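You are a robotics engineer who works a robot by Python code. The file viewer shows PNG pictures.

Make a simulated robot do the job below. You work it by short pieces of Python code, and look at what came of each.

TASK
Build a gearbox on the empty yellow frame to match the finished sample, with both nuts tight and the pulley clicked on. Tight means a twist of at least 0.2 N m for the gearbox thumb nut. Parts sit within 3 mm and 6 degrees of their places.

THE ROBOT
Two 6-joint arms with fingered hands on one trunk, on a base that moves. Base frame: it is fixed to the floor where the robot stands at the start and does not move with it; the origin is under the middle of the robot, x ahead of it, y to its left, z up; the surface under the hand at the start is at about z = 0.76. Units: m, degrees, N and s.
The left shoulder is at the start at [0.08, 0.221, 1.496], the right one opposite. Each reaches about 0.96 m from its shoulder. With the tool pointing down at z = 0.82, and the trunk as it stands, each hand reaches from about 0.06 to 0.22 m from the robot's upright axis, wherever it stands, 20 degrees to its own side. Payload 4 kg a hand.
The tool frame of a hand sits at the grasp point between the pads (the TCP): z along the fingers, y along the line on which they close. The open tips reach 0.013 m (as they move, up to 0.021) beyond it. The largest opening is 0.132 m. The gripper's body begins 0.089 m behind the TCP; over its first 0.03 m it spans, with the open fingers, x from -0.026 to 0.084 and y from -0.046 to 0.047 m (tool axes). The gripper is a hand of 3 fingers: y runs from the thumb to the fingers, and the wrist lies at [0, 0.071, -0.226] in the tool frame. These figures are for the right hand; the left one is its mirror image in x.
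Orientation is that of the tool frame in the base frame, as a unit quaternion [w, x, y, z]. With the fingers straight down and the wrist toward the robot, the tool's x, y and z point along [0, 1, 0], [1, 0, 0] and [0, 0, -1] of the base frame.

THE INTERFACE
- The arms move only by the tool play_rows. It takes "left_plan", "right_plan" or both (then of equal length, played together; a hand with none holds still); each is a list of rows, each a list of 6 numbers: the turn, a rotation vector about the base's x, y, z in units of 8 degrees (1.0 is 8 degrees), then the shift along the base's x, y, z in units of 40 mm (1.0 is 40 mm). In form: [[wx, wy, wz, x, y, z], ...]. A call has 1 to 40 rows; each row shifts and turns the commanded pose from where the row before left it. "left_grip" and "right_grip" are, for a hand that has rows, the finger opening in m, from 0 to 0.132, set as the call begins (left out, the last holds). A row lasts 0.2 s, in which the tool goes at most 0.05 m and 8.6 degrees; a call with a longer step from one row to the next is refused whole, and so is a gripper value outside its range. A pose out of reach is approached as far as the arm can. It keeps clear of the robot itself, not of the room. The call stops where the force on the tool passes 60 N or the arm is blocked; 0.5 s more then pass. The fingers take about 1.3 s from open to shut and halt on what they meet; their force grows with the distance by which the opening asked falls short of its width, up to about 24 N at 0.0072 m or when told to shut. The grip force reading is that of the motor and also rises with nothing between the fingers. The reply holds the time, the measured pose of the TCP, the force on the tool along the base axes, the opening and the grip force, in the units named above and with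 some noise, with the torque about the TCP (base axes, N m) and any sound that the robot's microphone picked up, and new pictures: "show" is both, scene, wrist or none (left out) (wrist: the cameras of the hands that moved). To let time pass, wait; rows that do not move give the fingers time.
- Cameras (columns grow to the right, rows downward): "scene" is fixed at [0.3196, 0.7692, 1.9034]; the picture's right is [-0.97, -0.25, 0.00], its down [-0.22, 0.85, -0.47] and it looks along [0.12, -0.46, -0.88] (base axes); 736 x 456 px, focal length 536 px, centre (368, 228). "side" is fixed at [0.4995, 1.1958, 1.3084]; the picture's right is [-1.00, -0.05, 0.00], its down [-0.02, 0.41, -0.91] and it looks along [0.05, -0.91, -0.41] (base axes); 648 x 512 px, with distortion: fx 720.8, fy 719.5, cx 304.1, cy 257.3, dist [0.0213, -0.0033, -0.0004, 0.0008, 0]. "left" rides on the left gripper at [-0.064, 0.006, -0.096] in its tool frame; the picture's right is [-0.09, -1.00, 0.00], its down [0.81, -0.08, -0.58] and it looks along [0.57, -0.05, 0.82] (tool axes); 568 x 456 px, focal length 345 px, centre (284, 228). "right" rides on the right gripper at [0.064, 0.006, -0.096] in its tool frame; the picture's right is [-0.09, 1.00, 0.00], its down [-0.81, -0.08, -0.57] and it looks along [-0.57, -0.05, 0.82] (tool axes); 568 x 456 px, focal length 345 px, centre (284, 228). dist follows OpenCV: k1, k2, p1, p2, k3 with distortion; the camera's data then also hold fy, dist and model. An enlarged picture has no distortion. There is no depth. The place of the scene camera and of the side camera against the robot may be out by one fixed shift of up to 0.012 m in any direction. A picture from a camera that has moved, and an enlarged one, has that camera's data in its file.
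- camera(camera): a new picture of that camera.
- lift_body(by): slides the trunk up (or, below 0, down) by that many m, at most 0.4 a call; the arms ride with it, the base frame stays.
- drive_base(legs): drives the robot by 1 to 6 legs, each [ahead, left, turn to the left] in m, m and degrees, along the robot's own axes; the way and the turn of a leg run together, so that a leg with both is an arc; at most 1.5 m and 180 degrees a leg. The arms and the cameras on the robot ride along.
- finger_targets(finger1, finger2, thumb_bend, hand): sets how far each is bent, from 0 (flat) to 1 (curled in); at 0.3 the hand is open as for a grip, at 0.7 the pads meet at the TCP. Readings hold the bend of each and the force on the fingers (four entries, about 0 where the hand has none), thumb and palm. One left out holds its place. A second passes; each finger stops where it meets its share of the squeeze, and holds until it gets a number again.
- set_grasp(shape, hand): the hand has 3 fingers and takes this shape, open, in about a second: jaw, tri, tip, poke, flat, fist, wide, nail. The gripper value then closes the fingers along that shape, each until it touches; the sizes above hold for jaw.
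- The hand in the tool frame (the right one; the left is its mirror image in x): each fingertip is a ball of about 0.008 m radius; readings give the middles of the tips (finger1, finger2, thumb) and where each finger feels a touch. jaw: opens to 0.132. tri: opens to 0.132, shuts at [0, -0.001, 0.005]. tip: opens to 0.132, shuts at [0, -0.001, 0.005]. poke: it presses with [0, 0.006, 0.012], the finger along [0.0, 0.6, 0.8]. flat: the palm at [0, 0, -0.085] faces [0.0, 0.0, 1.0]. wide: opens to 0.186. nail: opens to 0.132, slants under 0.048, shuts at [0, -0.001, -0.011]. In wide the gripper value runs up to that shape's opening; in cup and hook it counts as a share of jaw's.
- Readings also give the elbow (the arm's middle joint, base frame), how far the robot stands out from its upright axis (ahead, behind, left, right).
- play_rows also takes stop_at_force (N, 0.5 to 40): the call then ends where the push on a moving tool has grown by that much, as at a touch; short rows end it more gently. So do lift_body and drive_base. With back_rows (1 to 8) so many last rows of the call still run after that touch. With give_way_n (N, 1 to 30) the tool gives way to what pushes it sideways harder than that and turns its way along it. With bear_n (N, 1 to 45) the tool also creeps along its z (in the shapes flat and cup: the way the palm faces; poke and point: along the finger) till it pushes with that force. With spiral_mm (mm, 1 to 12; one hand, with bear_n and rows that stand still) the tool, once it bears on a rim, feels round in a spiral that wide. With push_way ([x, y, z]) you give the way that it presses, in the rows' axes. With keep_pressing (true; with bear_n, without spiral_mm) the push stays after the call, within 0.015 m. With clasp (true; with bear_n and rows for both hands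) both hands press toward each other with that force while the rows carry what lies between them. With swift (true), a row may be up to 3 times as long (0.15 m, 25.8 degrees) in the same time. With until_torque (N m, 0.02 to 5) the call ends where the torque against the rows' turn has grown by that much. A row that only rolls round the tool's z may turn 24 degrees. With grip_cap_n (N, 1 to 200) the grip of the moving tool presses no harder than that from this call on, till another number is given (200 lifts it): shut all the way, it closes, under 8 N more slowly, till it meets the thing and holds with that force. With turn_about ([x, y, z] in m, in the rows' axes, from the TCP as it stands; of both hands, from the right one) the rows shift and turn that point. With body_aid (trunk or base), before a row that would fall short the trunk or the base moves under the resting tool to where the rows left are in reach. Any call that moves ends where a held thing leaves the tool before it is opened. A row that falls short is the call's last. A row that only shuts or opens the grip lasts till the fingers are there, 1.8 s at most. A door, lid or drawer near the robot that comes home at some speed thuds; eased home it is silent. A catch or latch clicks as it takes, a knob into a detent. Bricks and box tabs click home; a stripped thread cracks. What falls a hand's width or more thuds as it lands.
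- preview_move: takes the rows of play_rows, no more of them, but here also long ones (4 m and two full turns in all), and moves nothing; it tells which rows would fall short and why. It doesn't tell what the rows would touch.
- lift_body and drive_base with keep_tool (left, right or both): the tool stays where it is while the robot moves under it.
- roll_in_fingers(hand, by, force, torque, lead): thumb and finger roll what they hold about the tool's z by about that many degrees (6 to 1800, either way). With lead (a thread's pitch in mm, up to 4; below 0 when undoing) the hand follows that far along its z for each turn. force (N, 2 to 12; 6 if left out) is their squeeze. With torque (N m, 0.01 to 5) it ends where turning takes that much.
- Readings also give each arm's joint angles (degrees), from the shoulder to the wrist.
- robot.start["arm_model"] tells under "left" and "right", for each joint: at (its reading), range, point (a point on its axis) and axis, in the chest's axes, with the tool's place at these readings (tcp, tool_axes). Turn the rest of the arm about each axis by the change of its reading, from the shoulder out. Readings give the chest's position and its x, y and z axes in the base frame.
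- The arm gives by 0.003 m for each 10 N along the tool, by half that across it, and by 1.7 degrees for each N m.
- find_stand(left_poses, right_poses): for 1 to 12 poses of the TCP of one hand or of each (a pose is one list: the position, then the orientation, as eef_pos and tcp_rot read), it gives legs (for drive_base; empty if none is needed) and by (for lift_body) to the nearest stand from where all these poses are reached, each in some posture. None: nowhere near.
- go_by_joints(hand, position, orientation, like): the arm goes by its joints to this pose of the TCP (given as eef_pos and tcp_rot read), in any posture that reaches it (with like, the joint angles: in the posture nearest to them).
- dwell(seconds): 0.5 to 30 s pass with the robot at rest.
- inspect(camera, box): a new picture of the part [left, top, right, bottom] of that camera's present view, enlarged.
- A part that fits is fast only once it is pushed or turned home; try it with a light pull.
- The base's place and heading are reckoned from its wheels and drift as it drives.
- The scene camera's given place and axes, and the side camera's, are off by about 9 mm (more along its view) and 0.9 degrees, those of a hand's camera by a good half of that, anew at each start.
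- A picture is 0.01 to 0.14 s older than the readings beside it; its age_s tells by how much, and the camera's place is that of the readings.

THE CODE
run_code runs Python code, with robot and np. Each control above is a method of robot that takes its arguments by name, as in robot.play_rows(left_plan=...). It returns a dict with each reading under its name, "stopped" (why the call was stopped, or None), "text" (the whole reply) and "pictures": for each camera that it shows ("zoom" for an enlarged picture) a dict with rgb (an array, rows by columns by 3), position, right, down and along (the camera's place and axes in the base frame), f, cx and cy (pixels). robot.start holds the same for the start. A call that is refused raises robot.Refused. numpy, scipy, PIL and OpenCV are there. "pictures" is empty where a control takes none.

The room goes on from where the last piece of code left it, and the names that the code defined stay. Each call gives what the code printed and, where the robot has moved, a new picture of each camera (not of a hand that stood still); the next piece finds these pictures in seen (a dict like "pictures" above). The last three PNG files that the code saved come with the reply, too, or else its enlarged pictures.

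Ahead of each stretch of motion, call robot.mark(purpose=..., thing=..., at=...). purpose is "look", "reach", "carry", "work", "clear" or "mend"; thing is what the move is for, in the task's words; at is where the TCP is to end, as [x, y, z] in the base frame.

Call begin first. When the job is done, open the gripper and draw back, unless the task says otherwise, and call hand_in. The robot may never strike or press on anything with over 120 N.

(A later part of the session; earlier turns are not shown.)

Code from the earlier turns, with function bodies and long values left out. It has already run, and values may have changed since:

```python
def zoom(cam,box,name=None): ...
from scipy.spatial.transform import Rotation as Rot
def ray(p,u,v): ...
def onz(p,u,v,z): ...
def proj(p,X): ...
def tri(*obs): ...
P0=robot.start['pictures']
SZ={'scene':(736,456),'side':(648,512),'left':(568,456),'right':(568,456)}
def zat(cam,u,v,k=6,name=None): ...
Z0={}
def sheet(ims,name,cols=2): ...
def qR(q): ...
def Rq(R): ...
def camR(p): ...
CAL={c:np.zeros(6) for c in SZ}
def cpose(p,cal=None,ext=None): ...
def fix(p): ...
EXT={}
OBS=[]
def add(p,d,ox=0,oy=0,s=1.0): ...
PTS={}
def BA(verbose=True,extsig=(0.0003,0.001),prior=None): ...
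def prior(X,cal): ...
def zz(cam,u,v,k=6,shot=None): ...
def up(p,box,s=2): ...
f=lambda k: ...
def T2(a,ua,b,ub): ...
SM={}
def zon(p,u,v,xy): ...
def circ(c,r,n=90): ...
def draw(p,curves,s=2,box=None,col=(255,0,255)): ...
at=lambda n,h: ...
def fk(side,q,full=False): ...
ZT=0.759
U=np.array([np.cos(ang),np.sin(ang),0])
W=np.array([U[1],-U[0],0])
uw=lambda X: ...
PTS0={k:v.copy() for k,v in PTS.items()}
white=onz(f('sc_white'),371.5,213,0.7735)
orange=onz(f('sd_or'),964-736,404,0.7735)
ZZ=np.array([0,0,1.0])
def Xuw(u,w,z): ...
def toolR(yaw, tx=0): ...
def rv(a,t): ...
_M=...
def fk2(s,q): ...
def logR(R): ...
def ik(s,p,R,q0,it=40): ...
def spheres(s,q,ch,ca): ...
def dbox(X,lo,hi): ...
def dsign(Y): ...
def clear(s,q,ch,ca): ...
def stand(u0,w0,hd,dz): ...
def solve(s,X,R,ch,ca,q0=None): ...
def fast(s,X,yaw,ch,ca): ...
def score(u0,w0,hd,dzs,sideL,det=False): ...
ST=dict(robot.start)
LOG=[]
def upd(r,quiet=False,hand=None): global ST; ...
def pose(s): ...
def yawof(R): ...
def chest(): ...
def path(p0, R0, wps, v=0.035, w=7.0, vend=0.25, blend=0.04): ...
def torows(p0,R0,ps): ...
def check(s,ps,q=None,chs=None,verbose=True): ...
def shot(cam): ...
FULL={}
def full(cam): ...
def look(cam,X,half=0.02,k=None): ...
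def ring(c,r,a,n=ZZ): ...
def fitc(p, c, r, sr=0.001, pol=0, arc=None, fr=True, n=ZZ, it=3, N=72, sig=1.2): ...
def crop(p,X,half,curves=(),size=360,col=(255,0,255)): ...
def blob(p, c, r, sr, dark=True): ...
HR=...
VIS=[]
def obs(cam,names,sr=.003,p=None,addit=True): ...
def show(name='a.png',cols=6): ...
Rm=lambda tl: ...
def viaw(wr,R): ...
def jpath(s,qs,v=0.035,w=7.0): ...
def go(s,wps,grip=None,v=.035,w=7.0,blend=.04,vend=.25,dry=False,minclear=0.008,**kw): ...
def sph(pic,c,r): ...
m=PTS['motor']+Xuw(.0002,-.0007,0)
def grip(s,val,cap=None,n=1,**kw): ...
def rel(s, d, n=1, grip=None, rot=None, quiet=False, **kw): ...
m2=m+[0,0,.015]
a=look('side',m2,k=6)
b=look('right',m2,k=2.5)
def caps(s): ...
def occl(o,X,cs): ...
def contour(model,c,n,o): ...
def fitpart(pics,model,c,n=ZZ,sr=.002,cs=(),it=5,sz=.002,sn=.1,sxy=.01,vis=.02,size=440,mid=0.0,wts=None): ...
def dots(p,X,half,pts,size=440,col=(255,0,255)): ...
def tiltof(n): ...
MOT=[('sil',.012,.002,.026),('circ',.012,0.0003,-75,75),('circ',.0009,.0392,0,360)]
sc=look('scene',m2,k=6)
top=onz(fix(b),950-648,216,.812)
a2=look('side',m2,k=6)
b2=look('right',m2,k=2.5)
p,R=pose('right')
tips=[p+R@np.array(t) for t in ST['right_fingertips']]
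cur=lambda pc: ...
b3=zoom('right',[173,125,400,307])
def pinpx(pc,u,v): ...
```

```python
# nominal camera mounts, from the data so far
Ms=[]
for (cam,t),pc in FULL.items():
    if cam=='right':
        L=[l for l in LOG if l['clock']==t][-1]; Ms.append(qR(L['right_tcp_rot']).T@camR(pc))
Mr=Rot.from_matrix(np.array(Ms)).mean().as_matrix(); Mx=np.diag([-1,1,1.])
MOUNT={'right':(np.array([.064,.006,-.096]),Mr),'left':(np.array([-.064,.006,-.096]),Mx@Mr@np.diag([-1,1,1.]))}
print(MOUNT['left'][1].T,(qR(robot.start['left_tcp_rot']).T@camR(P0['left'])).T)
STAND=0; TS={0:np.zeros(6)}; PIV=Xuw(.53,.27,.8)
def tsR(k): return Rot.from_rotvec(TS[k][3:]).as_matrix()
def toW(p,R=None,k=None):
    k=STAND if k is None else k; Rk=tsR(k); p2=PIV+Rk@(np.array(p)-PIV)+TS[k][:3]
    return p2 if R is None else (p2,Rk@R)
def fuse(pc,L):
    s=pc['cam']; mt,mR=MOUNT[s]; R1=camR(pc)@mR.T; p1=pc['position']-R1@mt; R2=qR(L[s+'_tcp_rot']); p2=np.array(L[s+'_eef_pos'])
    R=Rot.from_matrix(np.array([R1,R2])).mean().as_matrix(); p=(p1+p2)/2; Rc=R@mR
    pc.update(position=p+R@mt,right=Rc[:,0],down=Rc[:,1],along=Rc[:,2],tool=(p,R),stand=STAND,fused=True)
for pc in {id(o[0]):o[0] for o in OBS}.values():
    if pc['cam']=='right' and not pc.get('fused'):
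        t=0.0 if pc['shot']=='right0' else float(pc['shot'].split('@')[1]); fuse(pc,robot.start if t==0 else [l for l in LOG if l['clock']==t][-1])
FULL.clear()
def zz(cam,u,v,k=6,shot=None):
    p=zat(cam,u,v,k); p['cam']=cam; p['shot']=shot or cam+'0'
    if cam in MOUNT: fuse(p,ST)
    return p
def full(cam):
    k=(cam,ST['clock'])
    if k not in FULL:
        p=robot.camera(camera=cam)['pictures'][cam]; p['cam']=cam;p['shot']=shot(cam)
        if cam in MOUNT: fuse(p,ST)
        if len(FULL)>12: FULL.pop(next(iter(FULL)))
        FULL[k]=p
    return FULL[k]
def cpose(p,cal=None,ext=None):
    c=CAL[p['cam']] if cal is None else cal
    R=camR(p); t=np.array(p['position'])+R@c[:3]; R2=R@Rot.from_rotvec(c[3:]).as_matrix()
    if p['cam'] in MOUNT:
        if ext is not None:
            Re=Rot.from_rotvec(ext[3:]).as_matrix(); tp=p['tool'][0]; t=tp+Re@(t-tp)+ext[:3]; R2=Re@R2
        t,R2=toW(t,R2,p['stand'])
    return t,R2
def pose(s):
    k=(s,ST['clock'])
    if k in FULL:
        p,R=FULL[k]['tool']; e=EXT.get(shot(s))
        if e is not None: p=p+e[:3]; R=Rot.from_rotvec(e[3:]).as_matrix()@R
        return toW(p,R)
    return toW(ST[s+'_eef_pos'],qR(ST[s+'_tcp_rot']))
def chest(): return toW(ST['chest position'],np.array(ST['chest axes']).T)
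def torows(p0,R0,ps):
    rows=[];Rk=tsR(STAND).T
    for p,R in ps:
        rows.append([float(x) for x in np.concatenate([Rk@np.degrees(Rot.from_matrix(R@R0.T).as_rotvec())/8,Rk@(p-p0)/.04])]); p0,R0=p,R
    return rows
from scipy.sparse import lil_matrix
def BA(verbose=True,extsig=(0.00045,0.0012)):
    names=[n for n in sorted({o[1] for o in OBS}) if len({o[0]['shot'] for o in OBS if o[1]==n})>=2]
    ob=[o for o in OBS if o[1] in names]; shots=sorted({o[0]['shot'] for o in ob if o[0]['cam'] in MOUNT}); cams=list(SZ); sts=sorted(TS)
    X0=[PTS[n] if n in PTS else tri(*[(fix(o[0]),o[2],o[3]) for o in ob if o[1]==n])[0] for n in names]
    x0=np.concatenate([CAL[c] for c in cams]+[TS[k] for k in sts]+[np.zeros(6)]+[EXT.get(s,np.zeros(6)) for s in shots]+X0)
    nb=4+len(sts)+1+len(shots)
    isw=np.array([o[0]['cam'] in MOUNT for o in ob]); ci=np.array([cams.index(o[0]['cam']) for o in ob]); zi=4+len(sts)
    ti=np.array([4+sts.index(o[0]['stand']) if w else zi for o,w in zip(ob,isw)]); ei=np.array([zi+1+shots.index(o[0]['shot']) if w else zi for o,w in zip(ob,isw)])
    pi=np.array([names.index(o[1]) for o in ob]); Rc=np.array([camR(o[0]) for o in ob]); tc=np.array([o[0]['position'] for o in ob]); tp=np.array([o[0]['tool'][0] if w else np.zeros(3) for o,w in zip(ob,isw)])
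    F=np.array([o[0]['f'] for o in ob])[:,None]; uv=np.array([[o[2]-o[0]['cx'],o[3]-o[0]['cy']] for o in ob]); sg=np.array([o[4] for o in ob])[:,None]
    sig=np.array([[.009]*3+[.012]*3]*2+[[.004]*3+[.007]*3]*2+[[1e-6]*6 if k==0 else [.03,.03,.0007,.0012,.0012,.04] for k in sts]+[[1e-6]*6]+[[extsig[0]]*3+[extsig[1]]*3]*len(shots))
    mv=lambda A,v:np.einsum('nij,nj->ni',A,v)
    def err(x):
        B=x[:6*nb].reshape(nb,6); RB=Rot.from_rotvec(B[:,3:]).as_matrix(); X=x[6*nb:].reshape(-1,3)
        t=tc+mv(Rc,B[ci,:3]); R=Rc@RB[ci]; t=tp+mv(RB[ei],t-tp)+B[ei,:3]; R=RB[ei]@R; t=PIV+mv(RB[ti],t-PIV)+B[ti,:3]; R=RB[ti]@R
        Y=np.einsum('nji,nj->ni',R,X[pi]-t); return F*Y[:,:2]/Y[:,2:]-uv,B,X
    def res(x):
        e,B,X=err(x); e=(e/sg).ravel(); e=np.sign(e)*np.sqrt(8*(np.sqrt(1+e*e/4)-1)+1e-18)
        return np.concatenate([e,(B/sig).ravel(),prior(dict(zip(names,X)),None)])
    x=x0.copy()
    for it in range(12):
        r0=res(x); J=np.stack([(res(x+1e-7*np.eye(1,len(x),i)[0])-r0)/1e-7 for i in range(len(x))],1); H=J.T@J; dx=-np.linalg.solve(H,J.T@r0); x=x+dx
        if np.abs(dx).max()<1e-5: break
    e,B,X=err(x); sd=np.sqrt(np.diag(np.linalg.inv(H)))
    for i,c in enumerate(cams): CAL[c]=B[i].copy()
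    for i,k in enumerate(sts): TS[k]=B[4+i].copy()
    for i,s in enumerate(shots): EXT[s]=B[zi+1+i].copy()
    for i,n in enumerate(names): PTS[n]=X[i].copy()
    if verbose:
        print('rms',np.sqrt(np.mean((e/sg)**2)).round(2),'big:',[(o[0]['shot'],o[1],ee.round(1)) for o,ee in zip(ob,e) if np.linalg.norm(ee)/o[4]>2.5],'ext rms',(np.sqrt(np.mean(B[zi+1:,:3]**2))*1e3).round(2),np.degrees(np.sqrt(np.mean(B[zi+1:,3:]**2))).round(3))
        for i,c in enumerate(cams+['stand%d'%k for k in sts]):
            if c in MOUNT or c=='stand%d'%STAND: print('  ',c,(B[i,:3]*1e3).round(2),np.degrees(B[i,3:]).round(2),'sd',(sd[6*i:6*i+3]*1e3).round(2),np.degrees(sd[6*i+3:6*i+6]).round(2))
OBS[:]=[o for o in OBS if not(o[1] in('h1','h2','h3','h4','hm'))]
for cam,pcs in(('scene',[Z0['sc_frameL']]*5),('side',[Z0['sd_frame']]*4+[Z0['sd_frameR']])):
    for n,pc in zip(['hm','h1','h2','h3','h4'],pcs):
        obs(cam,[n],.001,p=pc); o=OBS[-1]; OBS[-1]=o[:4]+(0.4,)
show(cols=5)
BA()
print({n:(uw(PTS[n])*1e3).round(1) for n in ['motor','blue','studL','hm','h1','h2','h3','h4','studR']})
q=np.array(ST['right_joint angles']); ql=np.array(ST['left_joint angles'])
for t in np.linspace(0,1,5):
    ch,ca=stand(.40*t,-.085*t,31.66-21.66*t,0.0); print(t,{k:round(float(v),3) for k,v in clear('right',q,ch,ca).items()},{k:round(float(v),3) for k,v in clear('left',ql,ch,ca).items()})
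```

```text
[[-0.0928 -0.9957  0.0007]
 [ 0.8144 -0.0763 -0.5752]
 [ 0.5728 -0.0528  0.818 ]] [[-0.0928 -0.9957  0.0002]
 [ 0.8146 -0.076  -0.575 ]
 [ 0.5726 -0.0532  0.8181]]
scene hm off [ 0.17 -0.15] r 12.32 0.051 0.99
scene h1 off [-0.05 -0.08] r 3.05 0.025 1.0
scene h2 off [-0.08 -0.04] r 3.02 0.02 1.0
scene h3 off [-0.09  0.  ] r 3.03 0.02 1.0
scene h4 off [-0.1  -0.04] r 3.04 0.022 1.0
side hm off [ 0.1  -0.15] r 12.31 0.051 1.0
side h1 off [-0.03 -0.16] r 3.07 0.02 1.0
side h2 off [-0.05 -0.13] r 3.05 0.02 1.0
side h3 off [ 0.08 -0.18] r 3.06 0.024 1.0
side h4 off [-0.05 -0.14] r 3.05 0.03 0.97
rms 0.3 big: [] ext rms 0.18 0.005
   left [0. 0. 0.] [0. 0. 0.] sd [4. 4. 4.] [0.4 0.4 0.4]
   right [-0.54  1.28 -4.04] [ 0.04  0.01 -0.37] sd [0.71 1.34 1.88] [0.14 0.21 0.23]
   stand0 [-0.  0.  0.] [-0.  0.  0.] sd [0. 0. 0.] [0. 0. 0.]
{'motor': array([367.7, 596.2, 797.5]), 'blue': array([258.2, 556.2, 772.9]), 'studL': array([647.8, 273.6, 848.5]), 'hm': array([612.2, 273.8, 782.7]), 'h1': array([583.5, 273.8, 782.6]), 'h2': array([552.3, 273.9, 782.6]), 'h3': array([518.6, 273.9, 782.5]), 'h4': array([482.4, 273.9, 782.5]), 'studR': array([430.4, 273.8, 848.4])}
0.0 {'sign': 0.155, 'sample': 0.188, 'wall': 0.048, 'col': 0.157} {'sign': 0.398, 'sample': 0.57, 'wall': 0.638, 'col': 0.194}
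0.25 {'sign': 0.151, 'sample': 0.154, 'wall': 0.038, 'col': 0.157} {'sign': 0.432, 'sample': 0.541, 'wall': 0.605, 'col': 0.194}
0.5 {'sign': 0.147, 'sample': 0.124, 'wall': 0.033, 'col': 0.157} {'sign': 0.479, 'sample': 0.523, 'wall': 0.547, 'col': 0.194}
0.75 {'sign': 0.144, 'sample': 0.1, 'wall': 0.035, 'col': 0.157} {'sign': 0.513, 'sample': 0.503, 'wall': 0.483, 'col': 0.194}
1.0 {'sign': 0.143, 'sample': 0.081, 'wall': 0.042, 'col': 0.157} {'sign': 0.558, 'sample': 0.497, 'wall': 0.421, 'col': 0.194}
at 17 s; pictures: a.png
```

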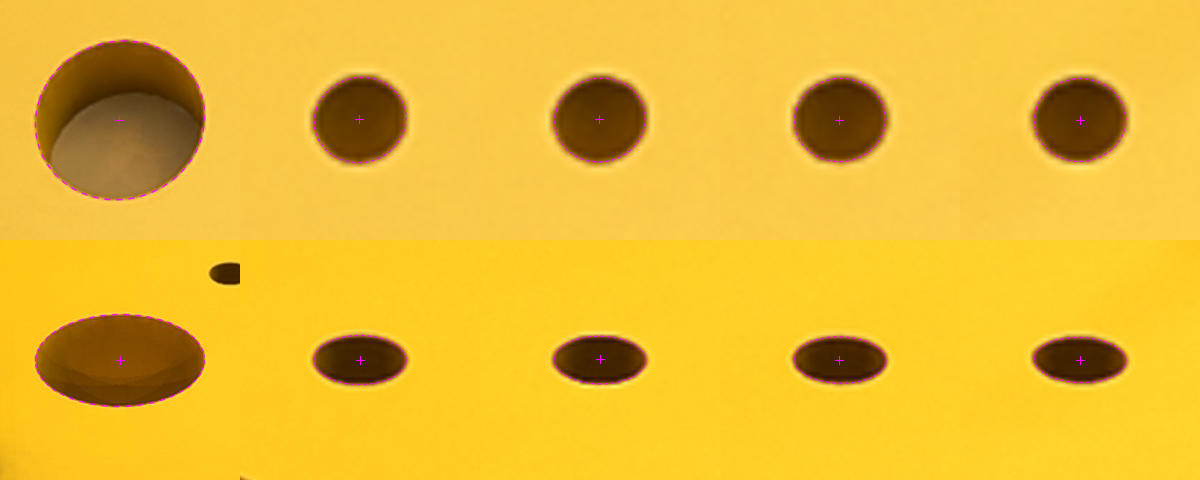

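```python
robot.mark(purpose='carry',thing='motor',at=[float(x) for x in PTS['hm']+[0,0,.021]])
r=upd(robot.lift_body(by=0.12),hand='right')
p,R=pose('right')
r=go('right',[(p+np.array([-.11,0,.0]),R)],v=.03)
print(ST['right_finger forces'])
r=upd(robot.drive_base(legs=[[0.063,0.4065,-21.66]])); STAND=1; TS[1]=np.zeros(6)
print(ST['robot x, y, heading'],uw(np.array(ST['chest position'])))
```

```text
t=19.4 r uwz [368.4 598.1 934.6] yaw 0.3 tilt [-0.06  0.1 ] F [ 0.3  0.3 -0.7] T [0.02 0.01 0.01] op 0.0087 g 11.9 ff [5.3, 5.4, 0.0, 0.0, 9.7, 0.0] stop: None
    right_touch: [[0.0062, 0.0099, 0.0131], [-0.0075, 0.0102, 0.013], [0.0005, -0.008, 0.0054]]
right 6 rows; unreachable [] clear {'sign': (0.061, 5), 'sample': (0.184, 0), 'wall': (0.055, 0), 'col': (0.131, 5)} 
   q end [ -30.   22.    0.   74.  -35.  -77. -117.] J4min 45 J6 -77..-65 |J7|max 117
t=21.2 r uwz [309.6 503.1 933.9] yaw -0.2 tilt [-0.21  0.14] F [-0.4 -0.6 -0.5] T [ 0.02 -0.02  0.02] op 0.0087 g 11.9 ff [5.3, 5.6, 0.0, 0.0, 10.0, 0.0] stop: None
    right_touch: [[0.0074, 0.0094, 0.0134], [-0.0074, 0.0105, 0.0125], [-0.0002, -0.0073, 0.0063]] | right joints allow a turn about the tool's z of: [80.0, -40.0]
   miss [-1.1 -1.4 -0.7] q [-29.7, 21.0, 0.0, 76.3, -35.2, -77.7, -116.8] elbow [-0.     0.266  1.157]
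[5.3, 5.6, 0.0, 0.0, 10.0, 0.0]
t=24.7 l uwz [1273.   132.4 1098.9] yaw -169.5 tilt [0.21 0.09] F [-0.3  0.5  1.1] T [-0.01 -0.   -0.01] op 0.1319 g 0.0 ff [0.1, 0.0, 0.0, 0.0, 0.0, 0.0] stop: None
t=24.7 r uwz [510.9 493.3 934.6] yaw -21.4 tilt [-0.09 -0.07] F [-0.3 -0.6 -0.5] T [-0.02 -0.01  0.03] op 0.0087 g 11.5 ff [5.1, 5.5, 0.1, 0.0, 10.0, 0.0] stop: None
    right_touch: [[0.0069, 0.0102, 0.014], [-0.0069, 0.0105, 0.0123], [0.0002, -0.0083, 0.0067]]
[0.1342, 0.3893, -21.2] [ 0.4088 -0.085   1.4925]
at 25 s; pictures: scene, right, left, side
```

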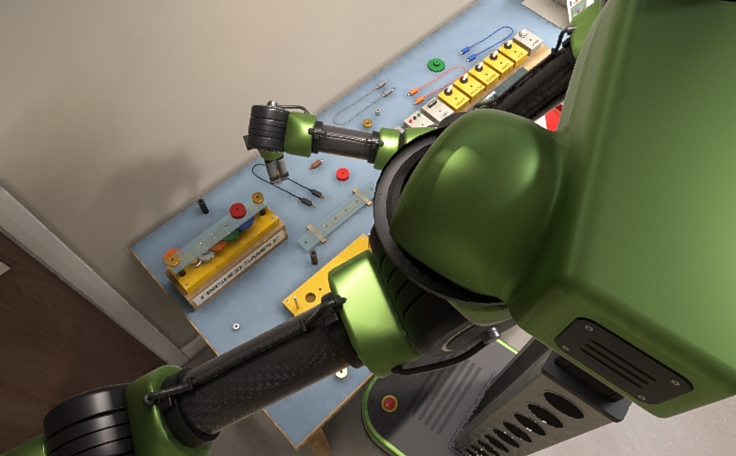

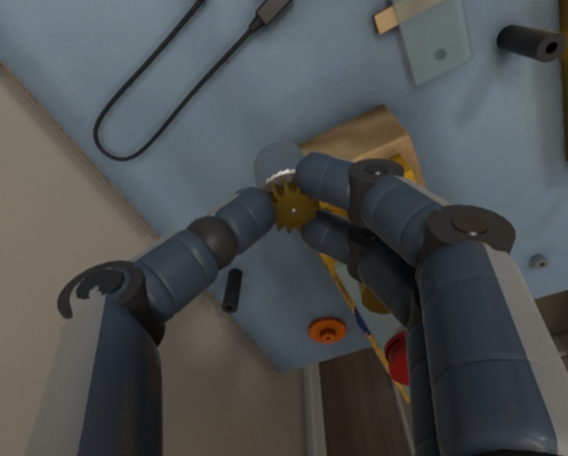

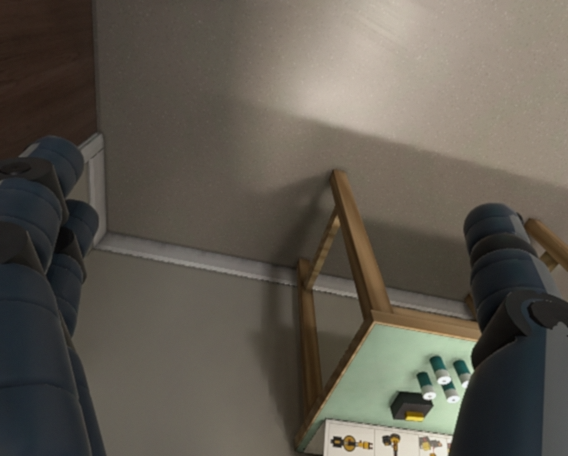

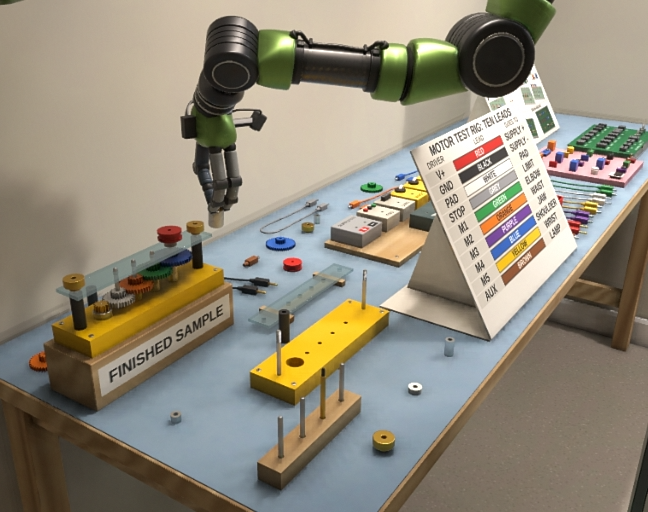

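```python
HR.update(sl1=.0033,orange=.0032,spS=.0032,spT=.0032,spM=.0032,spD=.0032,spX=.0032,blue=.0032,green=.0032,white=.0032,nutA=.0032,nutB=.0032,h1=.00305,h2=.00305,h3=.00305,h4=.00305,hm=.0123)
PTS['sl1']=SM['sl1']+PTS['h1']-PTS0['h1']; PTS['orange']=orange.copy(); PTS['white']=white.copy()
add(Z0['sc_s2'],dict(sl1=(866-736,105))); add(Z0['sd_s1'],dict(sl1=(185.5,201.5))); add(Z0['sd_or'],dict(orange=(964-736,404)),s=2.0)
add(Z0['sd_s1'],dict(SnutL=(80,143)));add(Z0['sc_s1'],dict(SnutL=(109,180)));add(Z0['sd_s2'],dict(Sred=(295,108.5),SnutR=(449.5,70)));add(Z0['sc_s2'],dict(Sred=(1085-736,152.5),SnutR=(1205-736,78)))
q=fix(full('right')); print({n:proj(q,PTS[n]).round() for n in ['sl2','spS','sl1','orange']})
obs('right',['sl2','spS','sl1','orange'],.008); show()
```

```text
{'sl2': array([542.,  40.]), 'spS': array([534., 263.]), 'sl1': array([218., 304.]), 'orange': array([317., 337.])}
right sl2 off [ 6.88 -4.93] r 3.33 0.02 1.0
right spS off [ 6.12 -7.51] r 3.16 0.044 0.97
right sl1 off [-7.5  1.7] r 2.82 0.235 1.0
right orange off [ 0.16 -5.19] r 3.22 0.275 1.0
at 25 s; pictures: a.png
```

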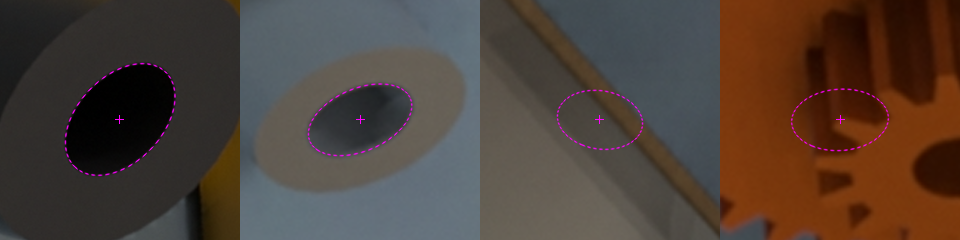

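```python
del OBS[-2:]
BA()
obs('right',['sl1','orange'],.008); show()
print(uw(PTS['orange']),uw(PTS['sl1']))
```

```text
rms 0.29 big: [] ext rms 0.17 0.005
   left [0. 0. 0.] [0. 0. 0.] sd [4. 4. 4.] [0.4 0.4 0.4]
   right [-0.68  1.21 -4.13] [ 0.01  0.05 -0.36] sd [0.6  1.34 1.88] [0.12 0.18 0.23]
   stand1 [ 0.94 -7.72  0.07] [ 0.   -0.   -0.69] sd [1.18 1.99 0.68] [0.07 0.07 0.21]
right sl1 off [-0.58 -0.51] r 3.28 0.02 1.0
right orange off [-0.7  -2.53] r 3.17 0.02 1.0
[0.7762 0.5819 0.7735] [0.647  0.6322 0.8076]
at 25 s; pictures: a.png
```

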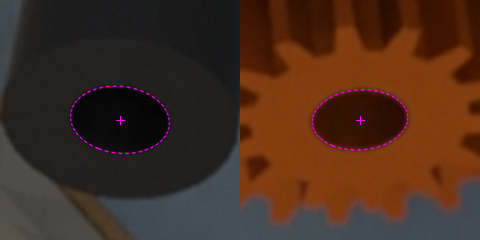

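```python
BA()
CYL={'studL':(PTS['studL'],.003),'studR':(PTS['studR'],.003),'sl1':(PTS['sl1'],.008),'sl2':(PTS['sl2'],.008),'s1':(PTS['s1'],.003),'s2':(PTS['s2'],.003),'s3':(PTS['s3'],.003),'s4':(PTS['s4'],.003),'spX':(Xuw(.582,.571,.791),.006),'spT':(PTS['spT'],.006),
     'SnutL':(SM['nutL'],.013),'SnutR':(SM['nutR'],.013),'Sred':(SM['red'],.018)}
BOX={'sampleTop':([.55,.461,.7],[.808,.495,.912]),'sampleGears':([.59,.448,.7],[.74,.508,.9]),'sampleBase':([.547,.438,.7],[.812,.518,.854]),'rig':([-.35,.34,.7],[.23,.49,.82])}
HELD={'left':None,'right':None}; OPEN={'left':.132,'right':.01}
def handpts(s,p,R,op):
    C=[];r=[]; y=op/2+.0085
    for x,sg in((.012,1),(-.012,1),(0,-1)):
        t=np.array([x,sg*y,.005]); k=np.array([x,sg*(.032+.19*op),-.042]); j=t+np.array([0,sg*max(0,.016-.14*op),-.016]); b=np.array([x,sg*.026,-.088])
        for v,rr in((t,.0095),((t+j)/2,.0095),(j,.011),((j+k)/2,.01),(k,.0125),(k*.67+b*.33,.011),(k*.33+b*.67,.011)): C.append(p+R@v);r.append(rr)
    sg=-1 if s=='left' else 1
    for v,rr in(([0,.015,-.115],.031),([0,-.015,-.115],.031),([sg*.07,.006,-.104],.017),([sg*.045,.006,-.115],.01),([-sg*.045,0,-.125],.016),([0,.015,-.158],.038),([0,.035,-.183],.04)): C.append(p+R@np.array(v));r.append(rr)
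    if HELD[s] is not None:
        for v,rr in HELD[s]: C.append(p+R@np.array(v));r.append(rr)
    return np.array(C),np.array(r)
def fine(s,ps,op=None,skip=()):
    op=ST[s+'_opening'] if op is None else op; worst={}
    full_=[]
    p0,R0=pose(s)
    for i,(p,R) in enumerate(ps):
        for t in(.33,.67,1): full_.append((i,p0+t*(p-p0),R))
        p0=p
    for i,p,R in full_:
        C,r=handpts(s,p,R,op); Y=np.stack([C@U,C@W,C[:,2]],1); d={'sign':(dsign(Y)-r).min(),'wall':(.683-Y[:,1]-r).min()}
        for k,(X,rr) in CYL.items(): d[k]=(np.hypot(np.maximum(np.linalg.norm(C[:,:2]-X[:2],axis=1)-rr,0),np.maximum(C[:,2]-X[2],0))-r).min()
        for k,(lo,hi) in BOX.items(): d[k]=(dbox(Y,np.array(lo),np.array(hi))-r).min()
        for k,v in d.items():
            if k not in skip and(k not in worst or v<worst[k][0]): worst[k]=(round(float(v)*1e3),i)
    w=dict(sorted(worst.items(),key=lambda kv:kv[1][0])[:5]); print('   near (mm,row):',w); return min(v[0] for v in w.values())
def go(s,wps,grip=None,v=.035,w=7.0,blend=.04,vend=.25,dry=False,skip=(),minfine=3,**kw):
    p,R=pose(s); ps=path(p,R,wps,v=v,w=w,blend=blend,vend=vend); q,bad,worst=check(s,ps); mf=fine(s,ps,grip,skip)
    rows=torows(p,R,ps)
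    if dry: return ps
    if worst['sign'][0]<.008 or worst['wall'][0]<0 or mf<minfine or bad: print('NOT RUN'); return None
    for i in range(0,len(rows),40):
        a={s+'_plan':rows[i:i+40]}
        if grip is not None and i==0: a[s+'_grip']=float(grip)
        r=upd(robot.play_rows(**a,**kw),hand=s)
        if r['stopped'] or 'out of reach' in r['text']: break
    full(s); print('   miss',(uw(pose(s)[0]-ps[-1][0])*1e3).round(1),'q',ST[s+'_joint angles'])
    return r
p,R=pose('right')
a=look('side',p-.02*ZZ,k=6); b=look('right',p-.02*ZZ,k=2.5); sc=look('scene',p-.02*ZZ,k=6)
c,n=fitpart([a,b,sc],MOT,p+R@np.array([.0005,-.002,.0408]),R@np.array([0,.135,-.99]),sr=.0012,cs=caps('right'),vis=.028,mid=.02,it=6); show(cols=3)
print('in tool',(R.T@(c-p)*1e3).round(2),R.T@n)
```

```text
rms 0.32 big: [] ext rms 0.17 0.007
   left [0. 0. 0.] [0. 0. 0.] sd [4. 4. 4.] [0.4 0.4 0.4]
   right [-0.69  0.96 -4.17] [-0.07  0.05 -0.41] sd [0.58 1.33 1.87] [0.12 0.18 0.22]
   stand1 [ 0.83 -7.82  0.14] [ 0.01 -0.02 -0.69] sd [1.13 1.61 0.6 ] [0.07 0.07 0.18]
in tool [-0.13 -2.2  42.24] [ 0.0017  0.1345 -0.9909]
at 25 s; pictures: a.png
```

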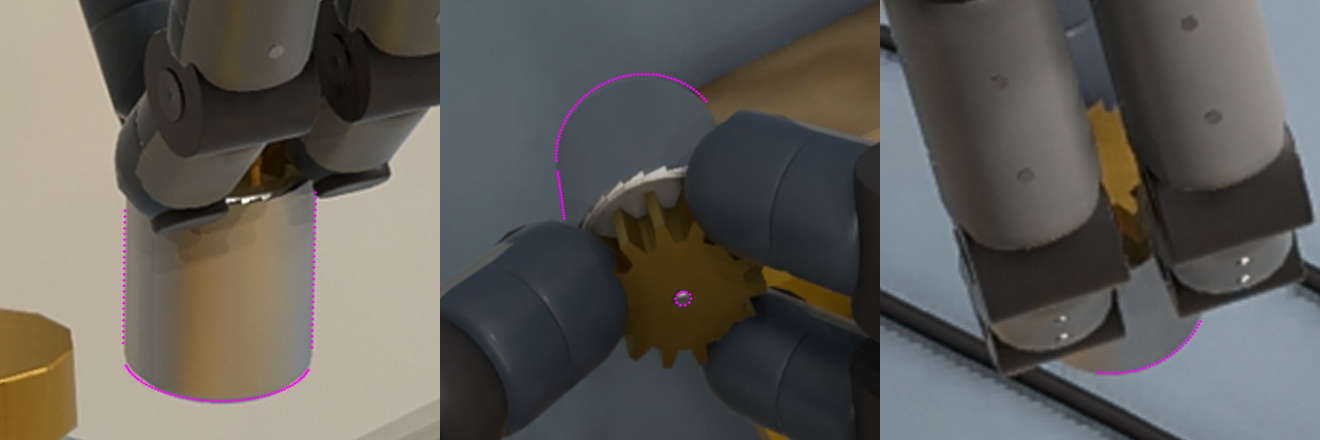

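```python
def align(a,b):
    v=np.cross(a,b); s=np.linalg.norm(v); return np.eye(3) if s<1e-9 else rv(v/s,np.arctan2(s,a@b))
def ppose(ct,nt,X,yaw=None,R0=None):
    R0=toolR(yaw) if R0 is None else R0; R=align(R0@nt,ZZ)@R0; return np.array(X)-R@ct,R
ct=R.T@(c-p); nt=R.T@n
HELD['right']=[(ct+nt*z,.013) for z in(.008,.02)]
tg=ppose(ct,nt,PTS['hm']+.012*ZZ,-5)
robot.mark(purpose='carry',thing='motor',at=[float(x) for x in tg[0]-.032*ZZ])
r=go('right',[(Xuw(.52,.39,.925),toolR(-15)),(tg[0]+Xuw(-.005,.005,.04),tg[1]),tg],v=.03)
q=fix(full('right')); print({n:proj(q,PTS[n]).round() for n in ['hm','h1','h2','h3','sl2','spS','spD','nutB']})
```

```text
right 12 rows; unreachable [] clear {'sign': (0.071, 0), 'sample': (0.048, 0), 'wall': (0.157, 0), 'col': (0.107, 9)} 
   q end [ -54.   14.    0.   71.  -31.  -74. -106.] J4min 71 J6 -82..-74 |J7|max 117
   near (mm,row): {'studL': (12, 11), 's4': (65, 11), 'sl2': (67, 11), 's3': (84, 11), 'sampleBase': (111, 11)}
t=27.8 r uwz [610.4 275.9 837.8] yaw -5.0 tilt [-0.77  7.87] F [-0.3  0.3 -1.2] T [0.01 0.01 0.05] op 0.0087 g 11.9 ff [5.3, 5.7, 0.0, 0.0, 10.2, 0.0] stop: None
    right_touch: [[0.0069, 0.0099, 0.0128], [-0.0071, 0.0106, 0.0136], [-0.001, -0.0078, 0.0058]] | right joints allow a turn about the tool's z of: [290.0, -50.0]
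   miss [-0.9 -0.5  0.6] q [-54.1, 13.3, 0.0, 72.0, -30.9, -74.7, -105.7]
{'hm': array([276., 157.]), 'h1': array([264.,  95.]), 'h2': array([247.,  11.]), 'h3': array([ 222., -110.]), 'sl2': array([21., 24.]), 'spS': array([228., 355.]), 'spD': array([587., -73.]), 'nutB': array([561., 181.])}
at 28 s; pictures: scene, right, side
```

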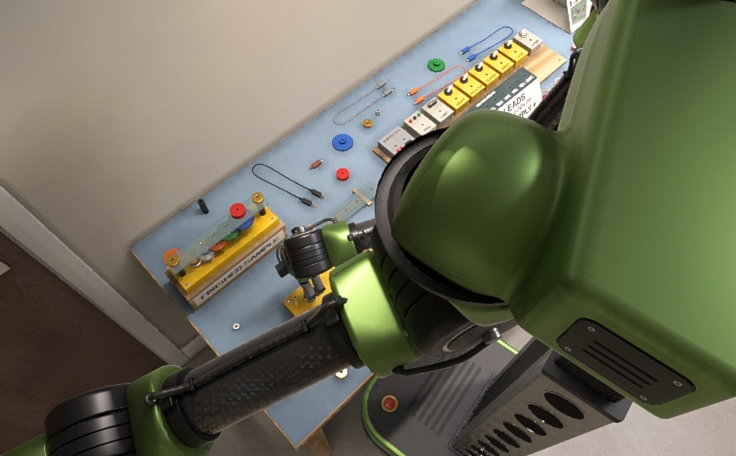

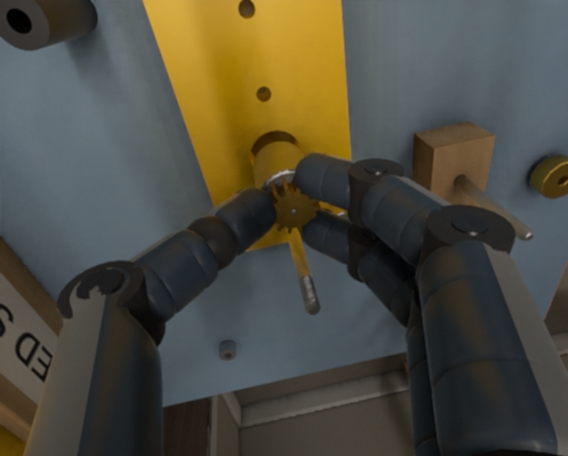

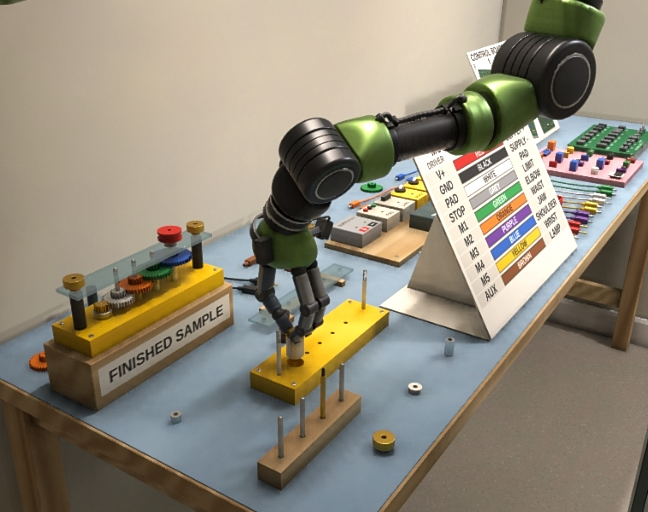

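```python
obs('right',['h1','h2','sl2','spS','nutB'],.003); show('b.png')
BA()
p,R=pose('right'); print(uw(p))
a=look('side',p-.03*ZZ,k=6); b=look('right',p-.03*ZZ,k=3)
c,n=fitpart([a,b],MOT,p+R@ct,R@nt,sr=.001,cs=caps('right'),vis=.028,mid=.012,it=6,size=600); show(cols=3)
print('in tool',(R.T@(c-p)*1e3).round(2),R.T@n,'off',(uw(c-PTS['hm'])*1e3).round(2),tiltof(n))
```

```text
right h1 off [-0.4  -0.22] r 3.22 0.02 1.0
right h2 off [-0.59 -0.28] r 3.23 0.02 0.88
right sl2 off [-0.62  0.08] r 3.37 0.02 1.0
right spS off [-0.07 -0.25] r 2.76 0.201 1.0
right nutB off [ 0.28 -1.48] r 3.32 0.052 0.79
rms 0.32 big: [] ext rms 0.17 0.009
   left [0. 0. 0.] [0. 0. 0.] sd [4. 4. 4.] [0.4 0.4 0.4]
   right [-0.72  1.04 -4.32] [-0.09  0.08 -0.5 ] sd [0.42 1.28 1.74] [0.09 0.12 0.12]
   stand1 [ 0.57 -7.67 -0.14] [-0.   -0.03 -0.71] sd [0.99 1.3  0.52] [0.06 0.06 0.12]
[0.611  0.2764 0.837 ]
in tool [-0.85 -2.6  42.06] [ 0.0183  0.1563 -0.9875] off [ 0.45  0.06 11.91] [-1.   -1.22]
at 28 s; pictures: b.png, a.png
```

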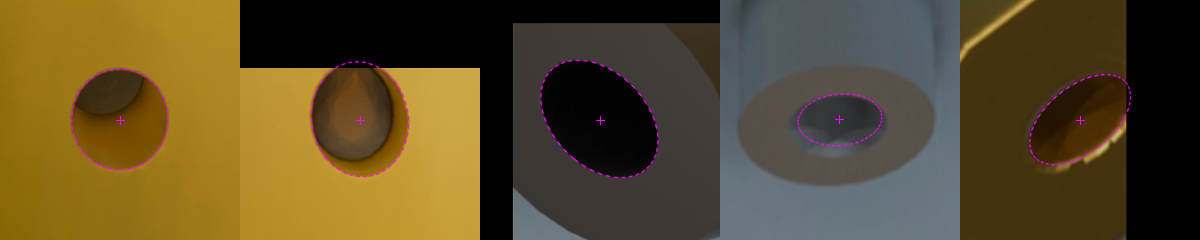

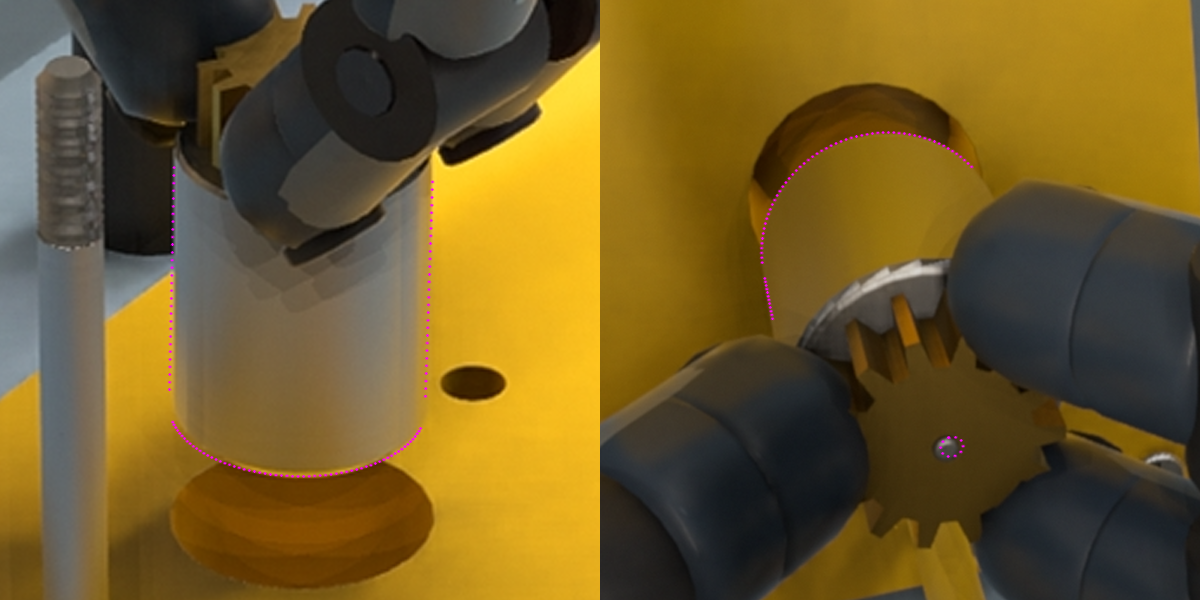

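```python
OBS[:]=[o for o in OBS if not(o[0]['shot']==shot('right') and o[1] in('spS','nutB'))]
HR.update(h1=.0032,h2=.0032,h3=.0032,h4=.0032,hm=.01245,sl2=.00335)
MOT=[('sil',.01185,.002,.026),('circ',.0115,0.0,-50,50),('circ',.0009,.0392,0,360)]
c2,n2=fitpart([a,b],MOT,p+R@ct,R@nt,sr=.0008,cs=caps('right'),vis=.028,mid=.012,it=6,size=600); show(cols=3)
print('in tool',(R.T@(c2-p)*1e3).round(2),R.T@n2,'off',(uw(c2-PTS['hm'])*1e3).round(2),tiltof(n2))
def steps(s,segs,first=None,rot=None,nf=3,about=None,**kw):
    # segs: list of (dz in mm in all, rows); first: lateral trim (u,w in mm) spread over the first nf rows, rot likewise (degrees about u,w,z)
    dz=np.concatenate([np.full(n,d/n) for d,n in segs]); rows=[]; Rk=tsR(STAND).T
    for i,d in enumerate(dz):
        D=Xuw(0,0,d*1e-3); Wv=np.zeros(3)
        if i<nf:
            if first is not None: D=D+Xuw(first[0],first[1],0)*1e-3/nf
            if rot is not None:
                Wv=Xuw(*rot)/nf
                if about is not None: D=D-np.cross(np.radians(Wv),about)
        rows.append([float(x) for x in np.concatenate([Rk@Wv/8,Rk@D/.04])])
    return upd(robot.play_rows(**{s+'_plan':rows},**kw),hand=s)
```

```text
in tool [-0.42 -2.64 42.26] [ 0.0021  0.1497 -0.9887] off [ 0.03  0.04 11.71] [-0.12 -0.76]
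at 28 s; pictures: a.png
```

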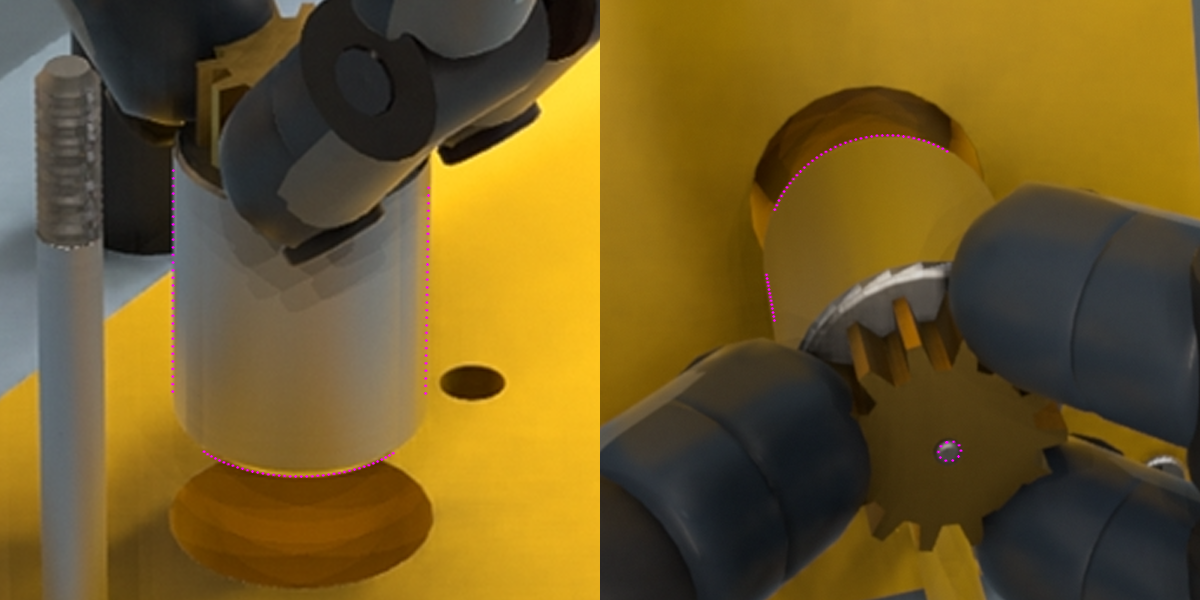

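```python
robot.mark(purpose='carry',thing='motor',at=[float(x) for x in p-.032*ZZ])
rot=np.degrees(uw(np.cross(n2,ZZ)))
r=steps('right',[(-9,3),(-6,5),(-13,5),(-6,6)],first=(0,0),rot=rot,about=c2-p,stop_at_force=5)
full('right'); p,R=pose('right'); print('bottom',(uw(p+R@ct-PTS['hm'])*1e3).round(1))
a=look('side',p-.02*ZZ,k=6); b=look('right',p-.02*ZZ,k=3); sheet([a,b],'a.png')
```

```text
t=32.0 r uwz [611.4 277.7 804.7] yaw -4.9 tilt [-0.58  8.64] F [-0.1 -2.1  4.4] T [0.07 0.   0.  ] op 0.0088 g 12.6 ff [6.6, 6.5, 0.0, 0.0, 10.7, 0.0] stop: None
    right_touch: [[0.0072, 0.0097, 0.0126], [-0.0076, 0.0108, 0.014], [-0.0016, -0.0082, 0.0058]] | right joints allow a turn about the tool's z of: [80.0, -50.0]
bottom [ -0.4   0.  -20.5]
at 32 s; pictures: scene, right, side, a.png
```

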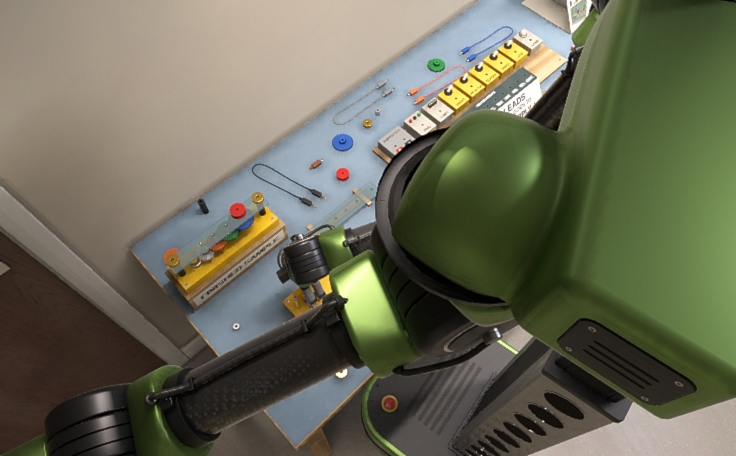

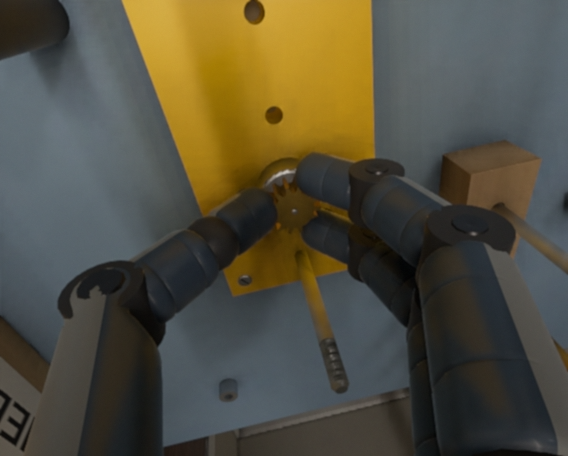

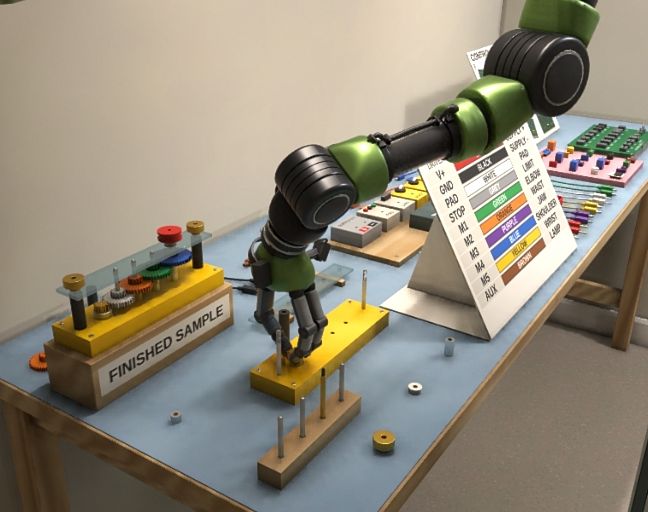

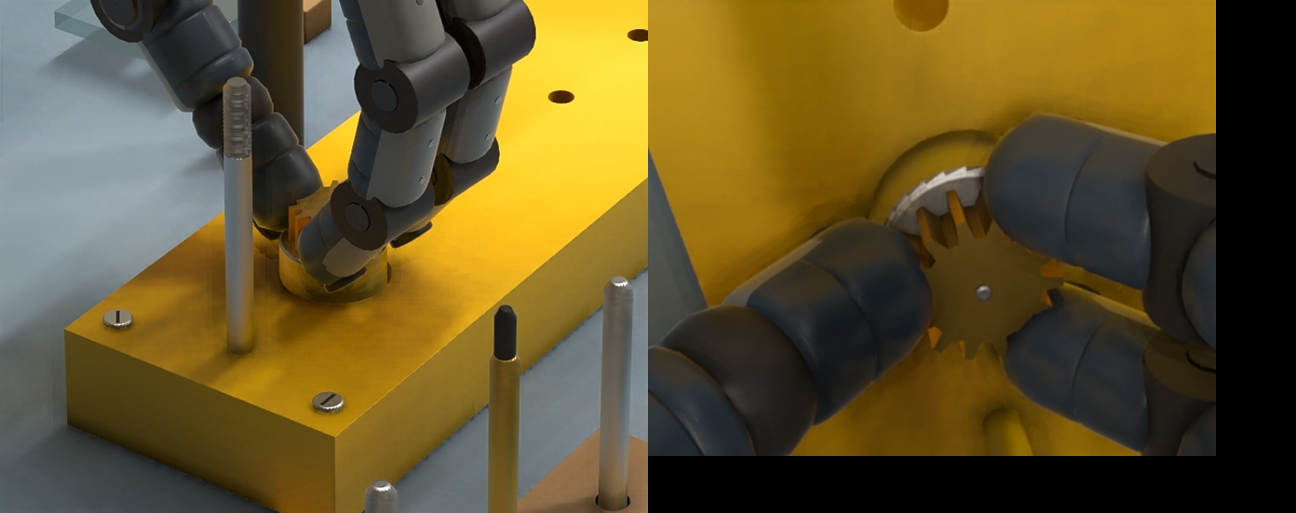

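```python
obs('right',['h1','h2'],.002); VIS.clear()
ch,ca=chest(); print('L shoulder',uw(ch+ca@_M['left'][0][1]),'R',uw(ch+ca@_M['right'][0][1]))
def scan(s,X,yaws,dz=0):
    ch,ca=chest(); ch=ch+dz*ZZ; out=[]
    for y in yaws:
        q,ok=solve(s,X,toolR(y),ch,ca); c=clear(s,q,ch,ca); k=min(c,key=c.get)
        out.append(f"{y}:{'' if ok else 'X'}J4 {q[3]:.0f} J6 {q[5]:.0f} J7 {q[6]:.0f} {k} {c[k]*1e3:.0f}")
    print(s,(uw(X)*1e3).round(),dz,' | '.join(out))
for dz in(0,.08):
  for n in('s1','s2','s3','s4'): scan('left',PTS[n]*[1,1,0]+.83*ZZ,(20,40,60,80,100,120),dz)
  for n in('h1','h4'): scan('left',PTS[n]*[1,1,0]+.83*ZZ,(-20,0,20,40,60),dz)
for y in(40,60,80,120):
    for z in(.83,.9):
        print(y,z,robot.find_stand(left_poses=[[float(x) for x in list(PTS['s1'][:2])+[z]+Rq(toolR(y))]])['text'])
```

```text
right h1 off [-0.37 -0.08] r 3.20 0.02 1.0
right h2 off [-0.37 -0.13] r 3.21 0.02 0.94
L shoulder [ 0.6333 -0.046   1.4928] R [0.198  0.0286 1.4928]
left [774. 178. 830.] 0 20:J4 109 J6 -44 J7 156 col -59 | 40:J4 109 J6 -43 J7 -164 col -66 | 60:J4 108 J6 -52 J7 -131 col -52 | 80:J4 106 J6 -67 J7 -108 col -35 | 100:J4 104 J6 -81 J7 -92 col -17 | 120:J4 101 J6 -95 J7 -77 col 3
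left [732. 178. 830.] 0 20:J4 111 J6 -41 J7 172 col -66 | 40:J4 110 J6 -45 J7 -147 col -45 | 60:J4 109 J6 -58 J7 -119 col -29 | 80:J4 107 J6 -73 J7 -99 col -20 | 100:J4 105 J6 -87 J7 -84 col -12 | 120:J4 102 J6 -100 J7 -70 col -0
left [691. 178. 830.] 0 20:J4 112 J6 -40 J7 -168 col -31 | 40:J4 111 J6 -50 J7 -131 col -9 | 60:J4 110 J6 -65 J7 -107 col 3 | 80:J4 107 J6 -80 J7 -90 col 4 | 100:J4 105 J6 -94 J7 -76 col 3 | 120:J4 103 J6 -105 J7 -62 col 6
left [648. 178. 830.] 0 20:J4 112 J6 -44 J7 -146 col 15 | 40:J4 111 J6 -58 J7 -116 col 31 | 60:J4 109 J6 -73 J7 -97 col 33 | 80:J4 107 J6 -88 J7 -82 col 26 | 100:J4 104 J6 -100 J7 -68 col 20 | 120:J4 102 J6 -110 J7 -54 col 18
left [583. 273. 830.] 0 -20:J4 103 J6 -46 J7 160 col 10 | 0:J4 103 J6 -46 J7 -164 col 18 | 20:J4 102 J6 -54 J7 -133 col 26 | 40:J4 100 J6 -68 J7 -111 col 32 | 60:J4 97 J6 -81 J7 -94 col 38
left [482. 274. 830.] 0 -20:J4 100 J6 -46 J7 -171 col 38 | 0:J4 99 J6 -53 J7 -139 col 42 | 20:J4 96 J6 -65 J7 -116 sign 37 | 40:J4 93 J6 -79 J7 -98 sign 14 | 60:J4 89 J6 -91 J7 -82 sign -5
left [774. 178. 830.] 0.08 20:J4 92 J6 -32 J7 150 col -34 | 40:J4 92 J6 -30 J7 -160 col -40 | 60:J4 91 J6 -42 J7 -122 col -31 | 80:J4 89 J6 -57 J7 -99 col -15 | 100:J4 87 J6 -71 J7 -83 col 5 | 120:J4 84 J6 -84 J7 -69 col 26
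left [732. 178. 830.] 0.08 20:J4 94 J6 -28 J7 170 col -55 | 40:J4 94 J6 -33 J7 -140 col -40 | 60:J4 92 J6 -48 J7 -109 col -25 | 80:J4 90 J6 -63 J7 -90 col -12 | 100:J4 88 J6 -77 J7 -75 col 2 | 120:J4 85 J6 -89 J7 -62 col 18
left [691. 178. 830.] 0.08 20:J4 95 J6 -28 J7 -164 col -30 | 40:J4 94 J6 -40 J7 -121 col -11 | 60:J4 93 J6 -56 J7 -98 col -1 | 80:J4 91 J6 -71 J7 -82 col 4 | 100:J4 88 J6 -83 J7 -68 col 10 | 120:J4 85 J6 -94 J7 -55 col 19
left [648. 178. 830.] 0.08 20:J4 95 J6 -33 J7 -137 col 8 | 40:J4 94 J6 -48 J7 -107 col 21 | 60:J4 92 J6 -64 J7 -88 col 24 | 80:J4 90 J6 -78 J7 -74 col 22 | 100:J4 87 J6 -89 J7 -61 col 22 | 120:J4 85 J6 -99 J7 -47 col 27
left [583. 273. 830.] 0.08 -20:J4 86 J6 -33 J7 155 col 20 | 0:J4 86 J6 -33 J7 -160 col 24 | 20:J4 85 J6 -43 J7 -124 col 30 | 40:J4 83 J6 -57 J7 -101 col 38 | 60:J4 79 J6 -71 J7 -85 col 48
left [482. 274. 830.] 0.08 -20:J4 82 J6 -32 J7 -168 col 41 | 0:J4 81 J6 -41 J7 -131 col 45 | 20:J4 79 J6 -54 J7 -106 sign 39 | 40:J4 75 J6 -68 J7 -88 sign 16 | 60:J4 71 J6 -80 J7 -73 sign -3
40 0.83 legs: [[0.0, -0.075, 0.0]]
by: 0.0
40 0.9 legs: [[-0.075, 0.0, 0.0]]
by: 0.0
60 0.83 legs: []
by: 0.0
60 0.9 legs: []
by: 0.0
80 0.83 legs: []
by: 0.0
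80 0.9 legs: []
by: 0.0
120 0.83 legs: []
by: 0.0
120 0.9 legs: []
by: 0.0
at 32 s; pictures: scene, side, 156_zoom.png, 157_zoom.png
```

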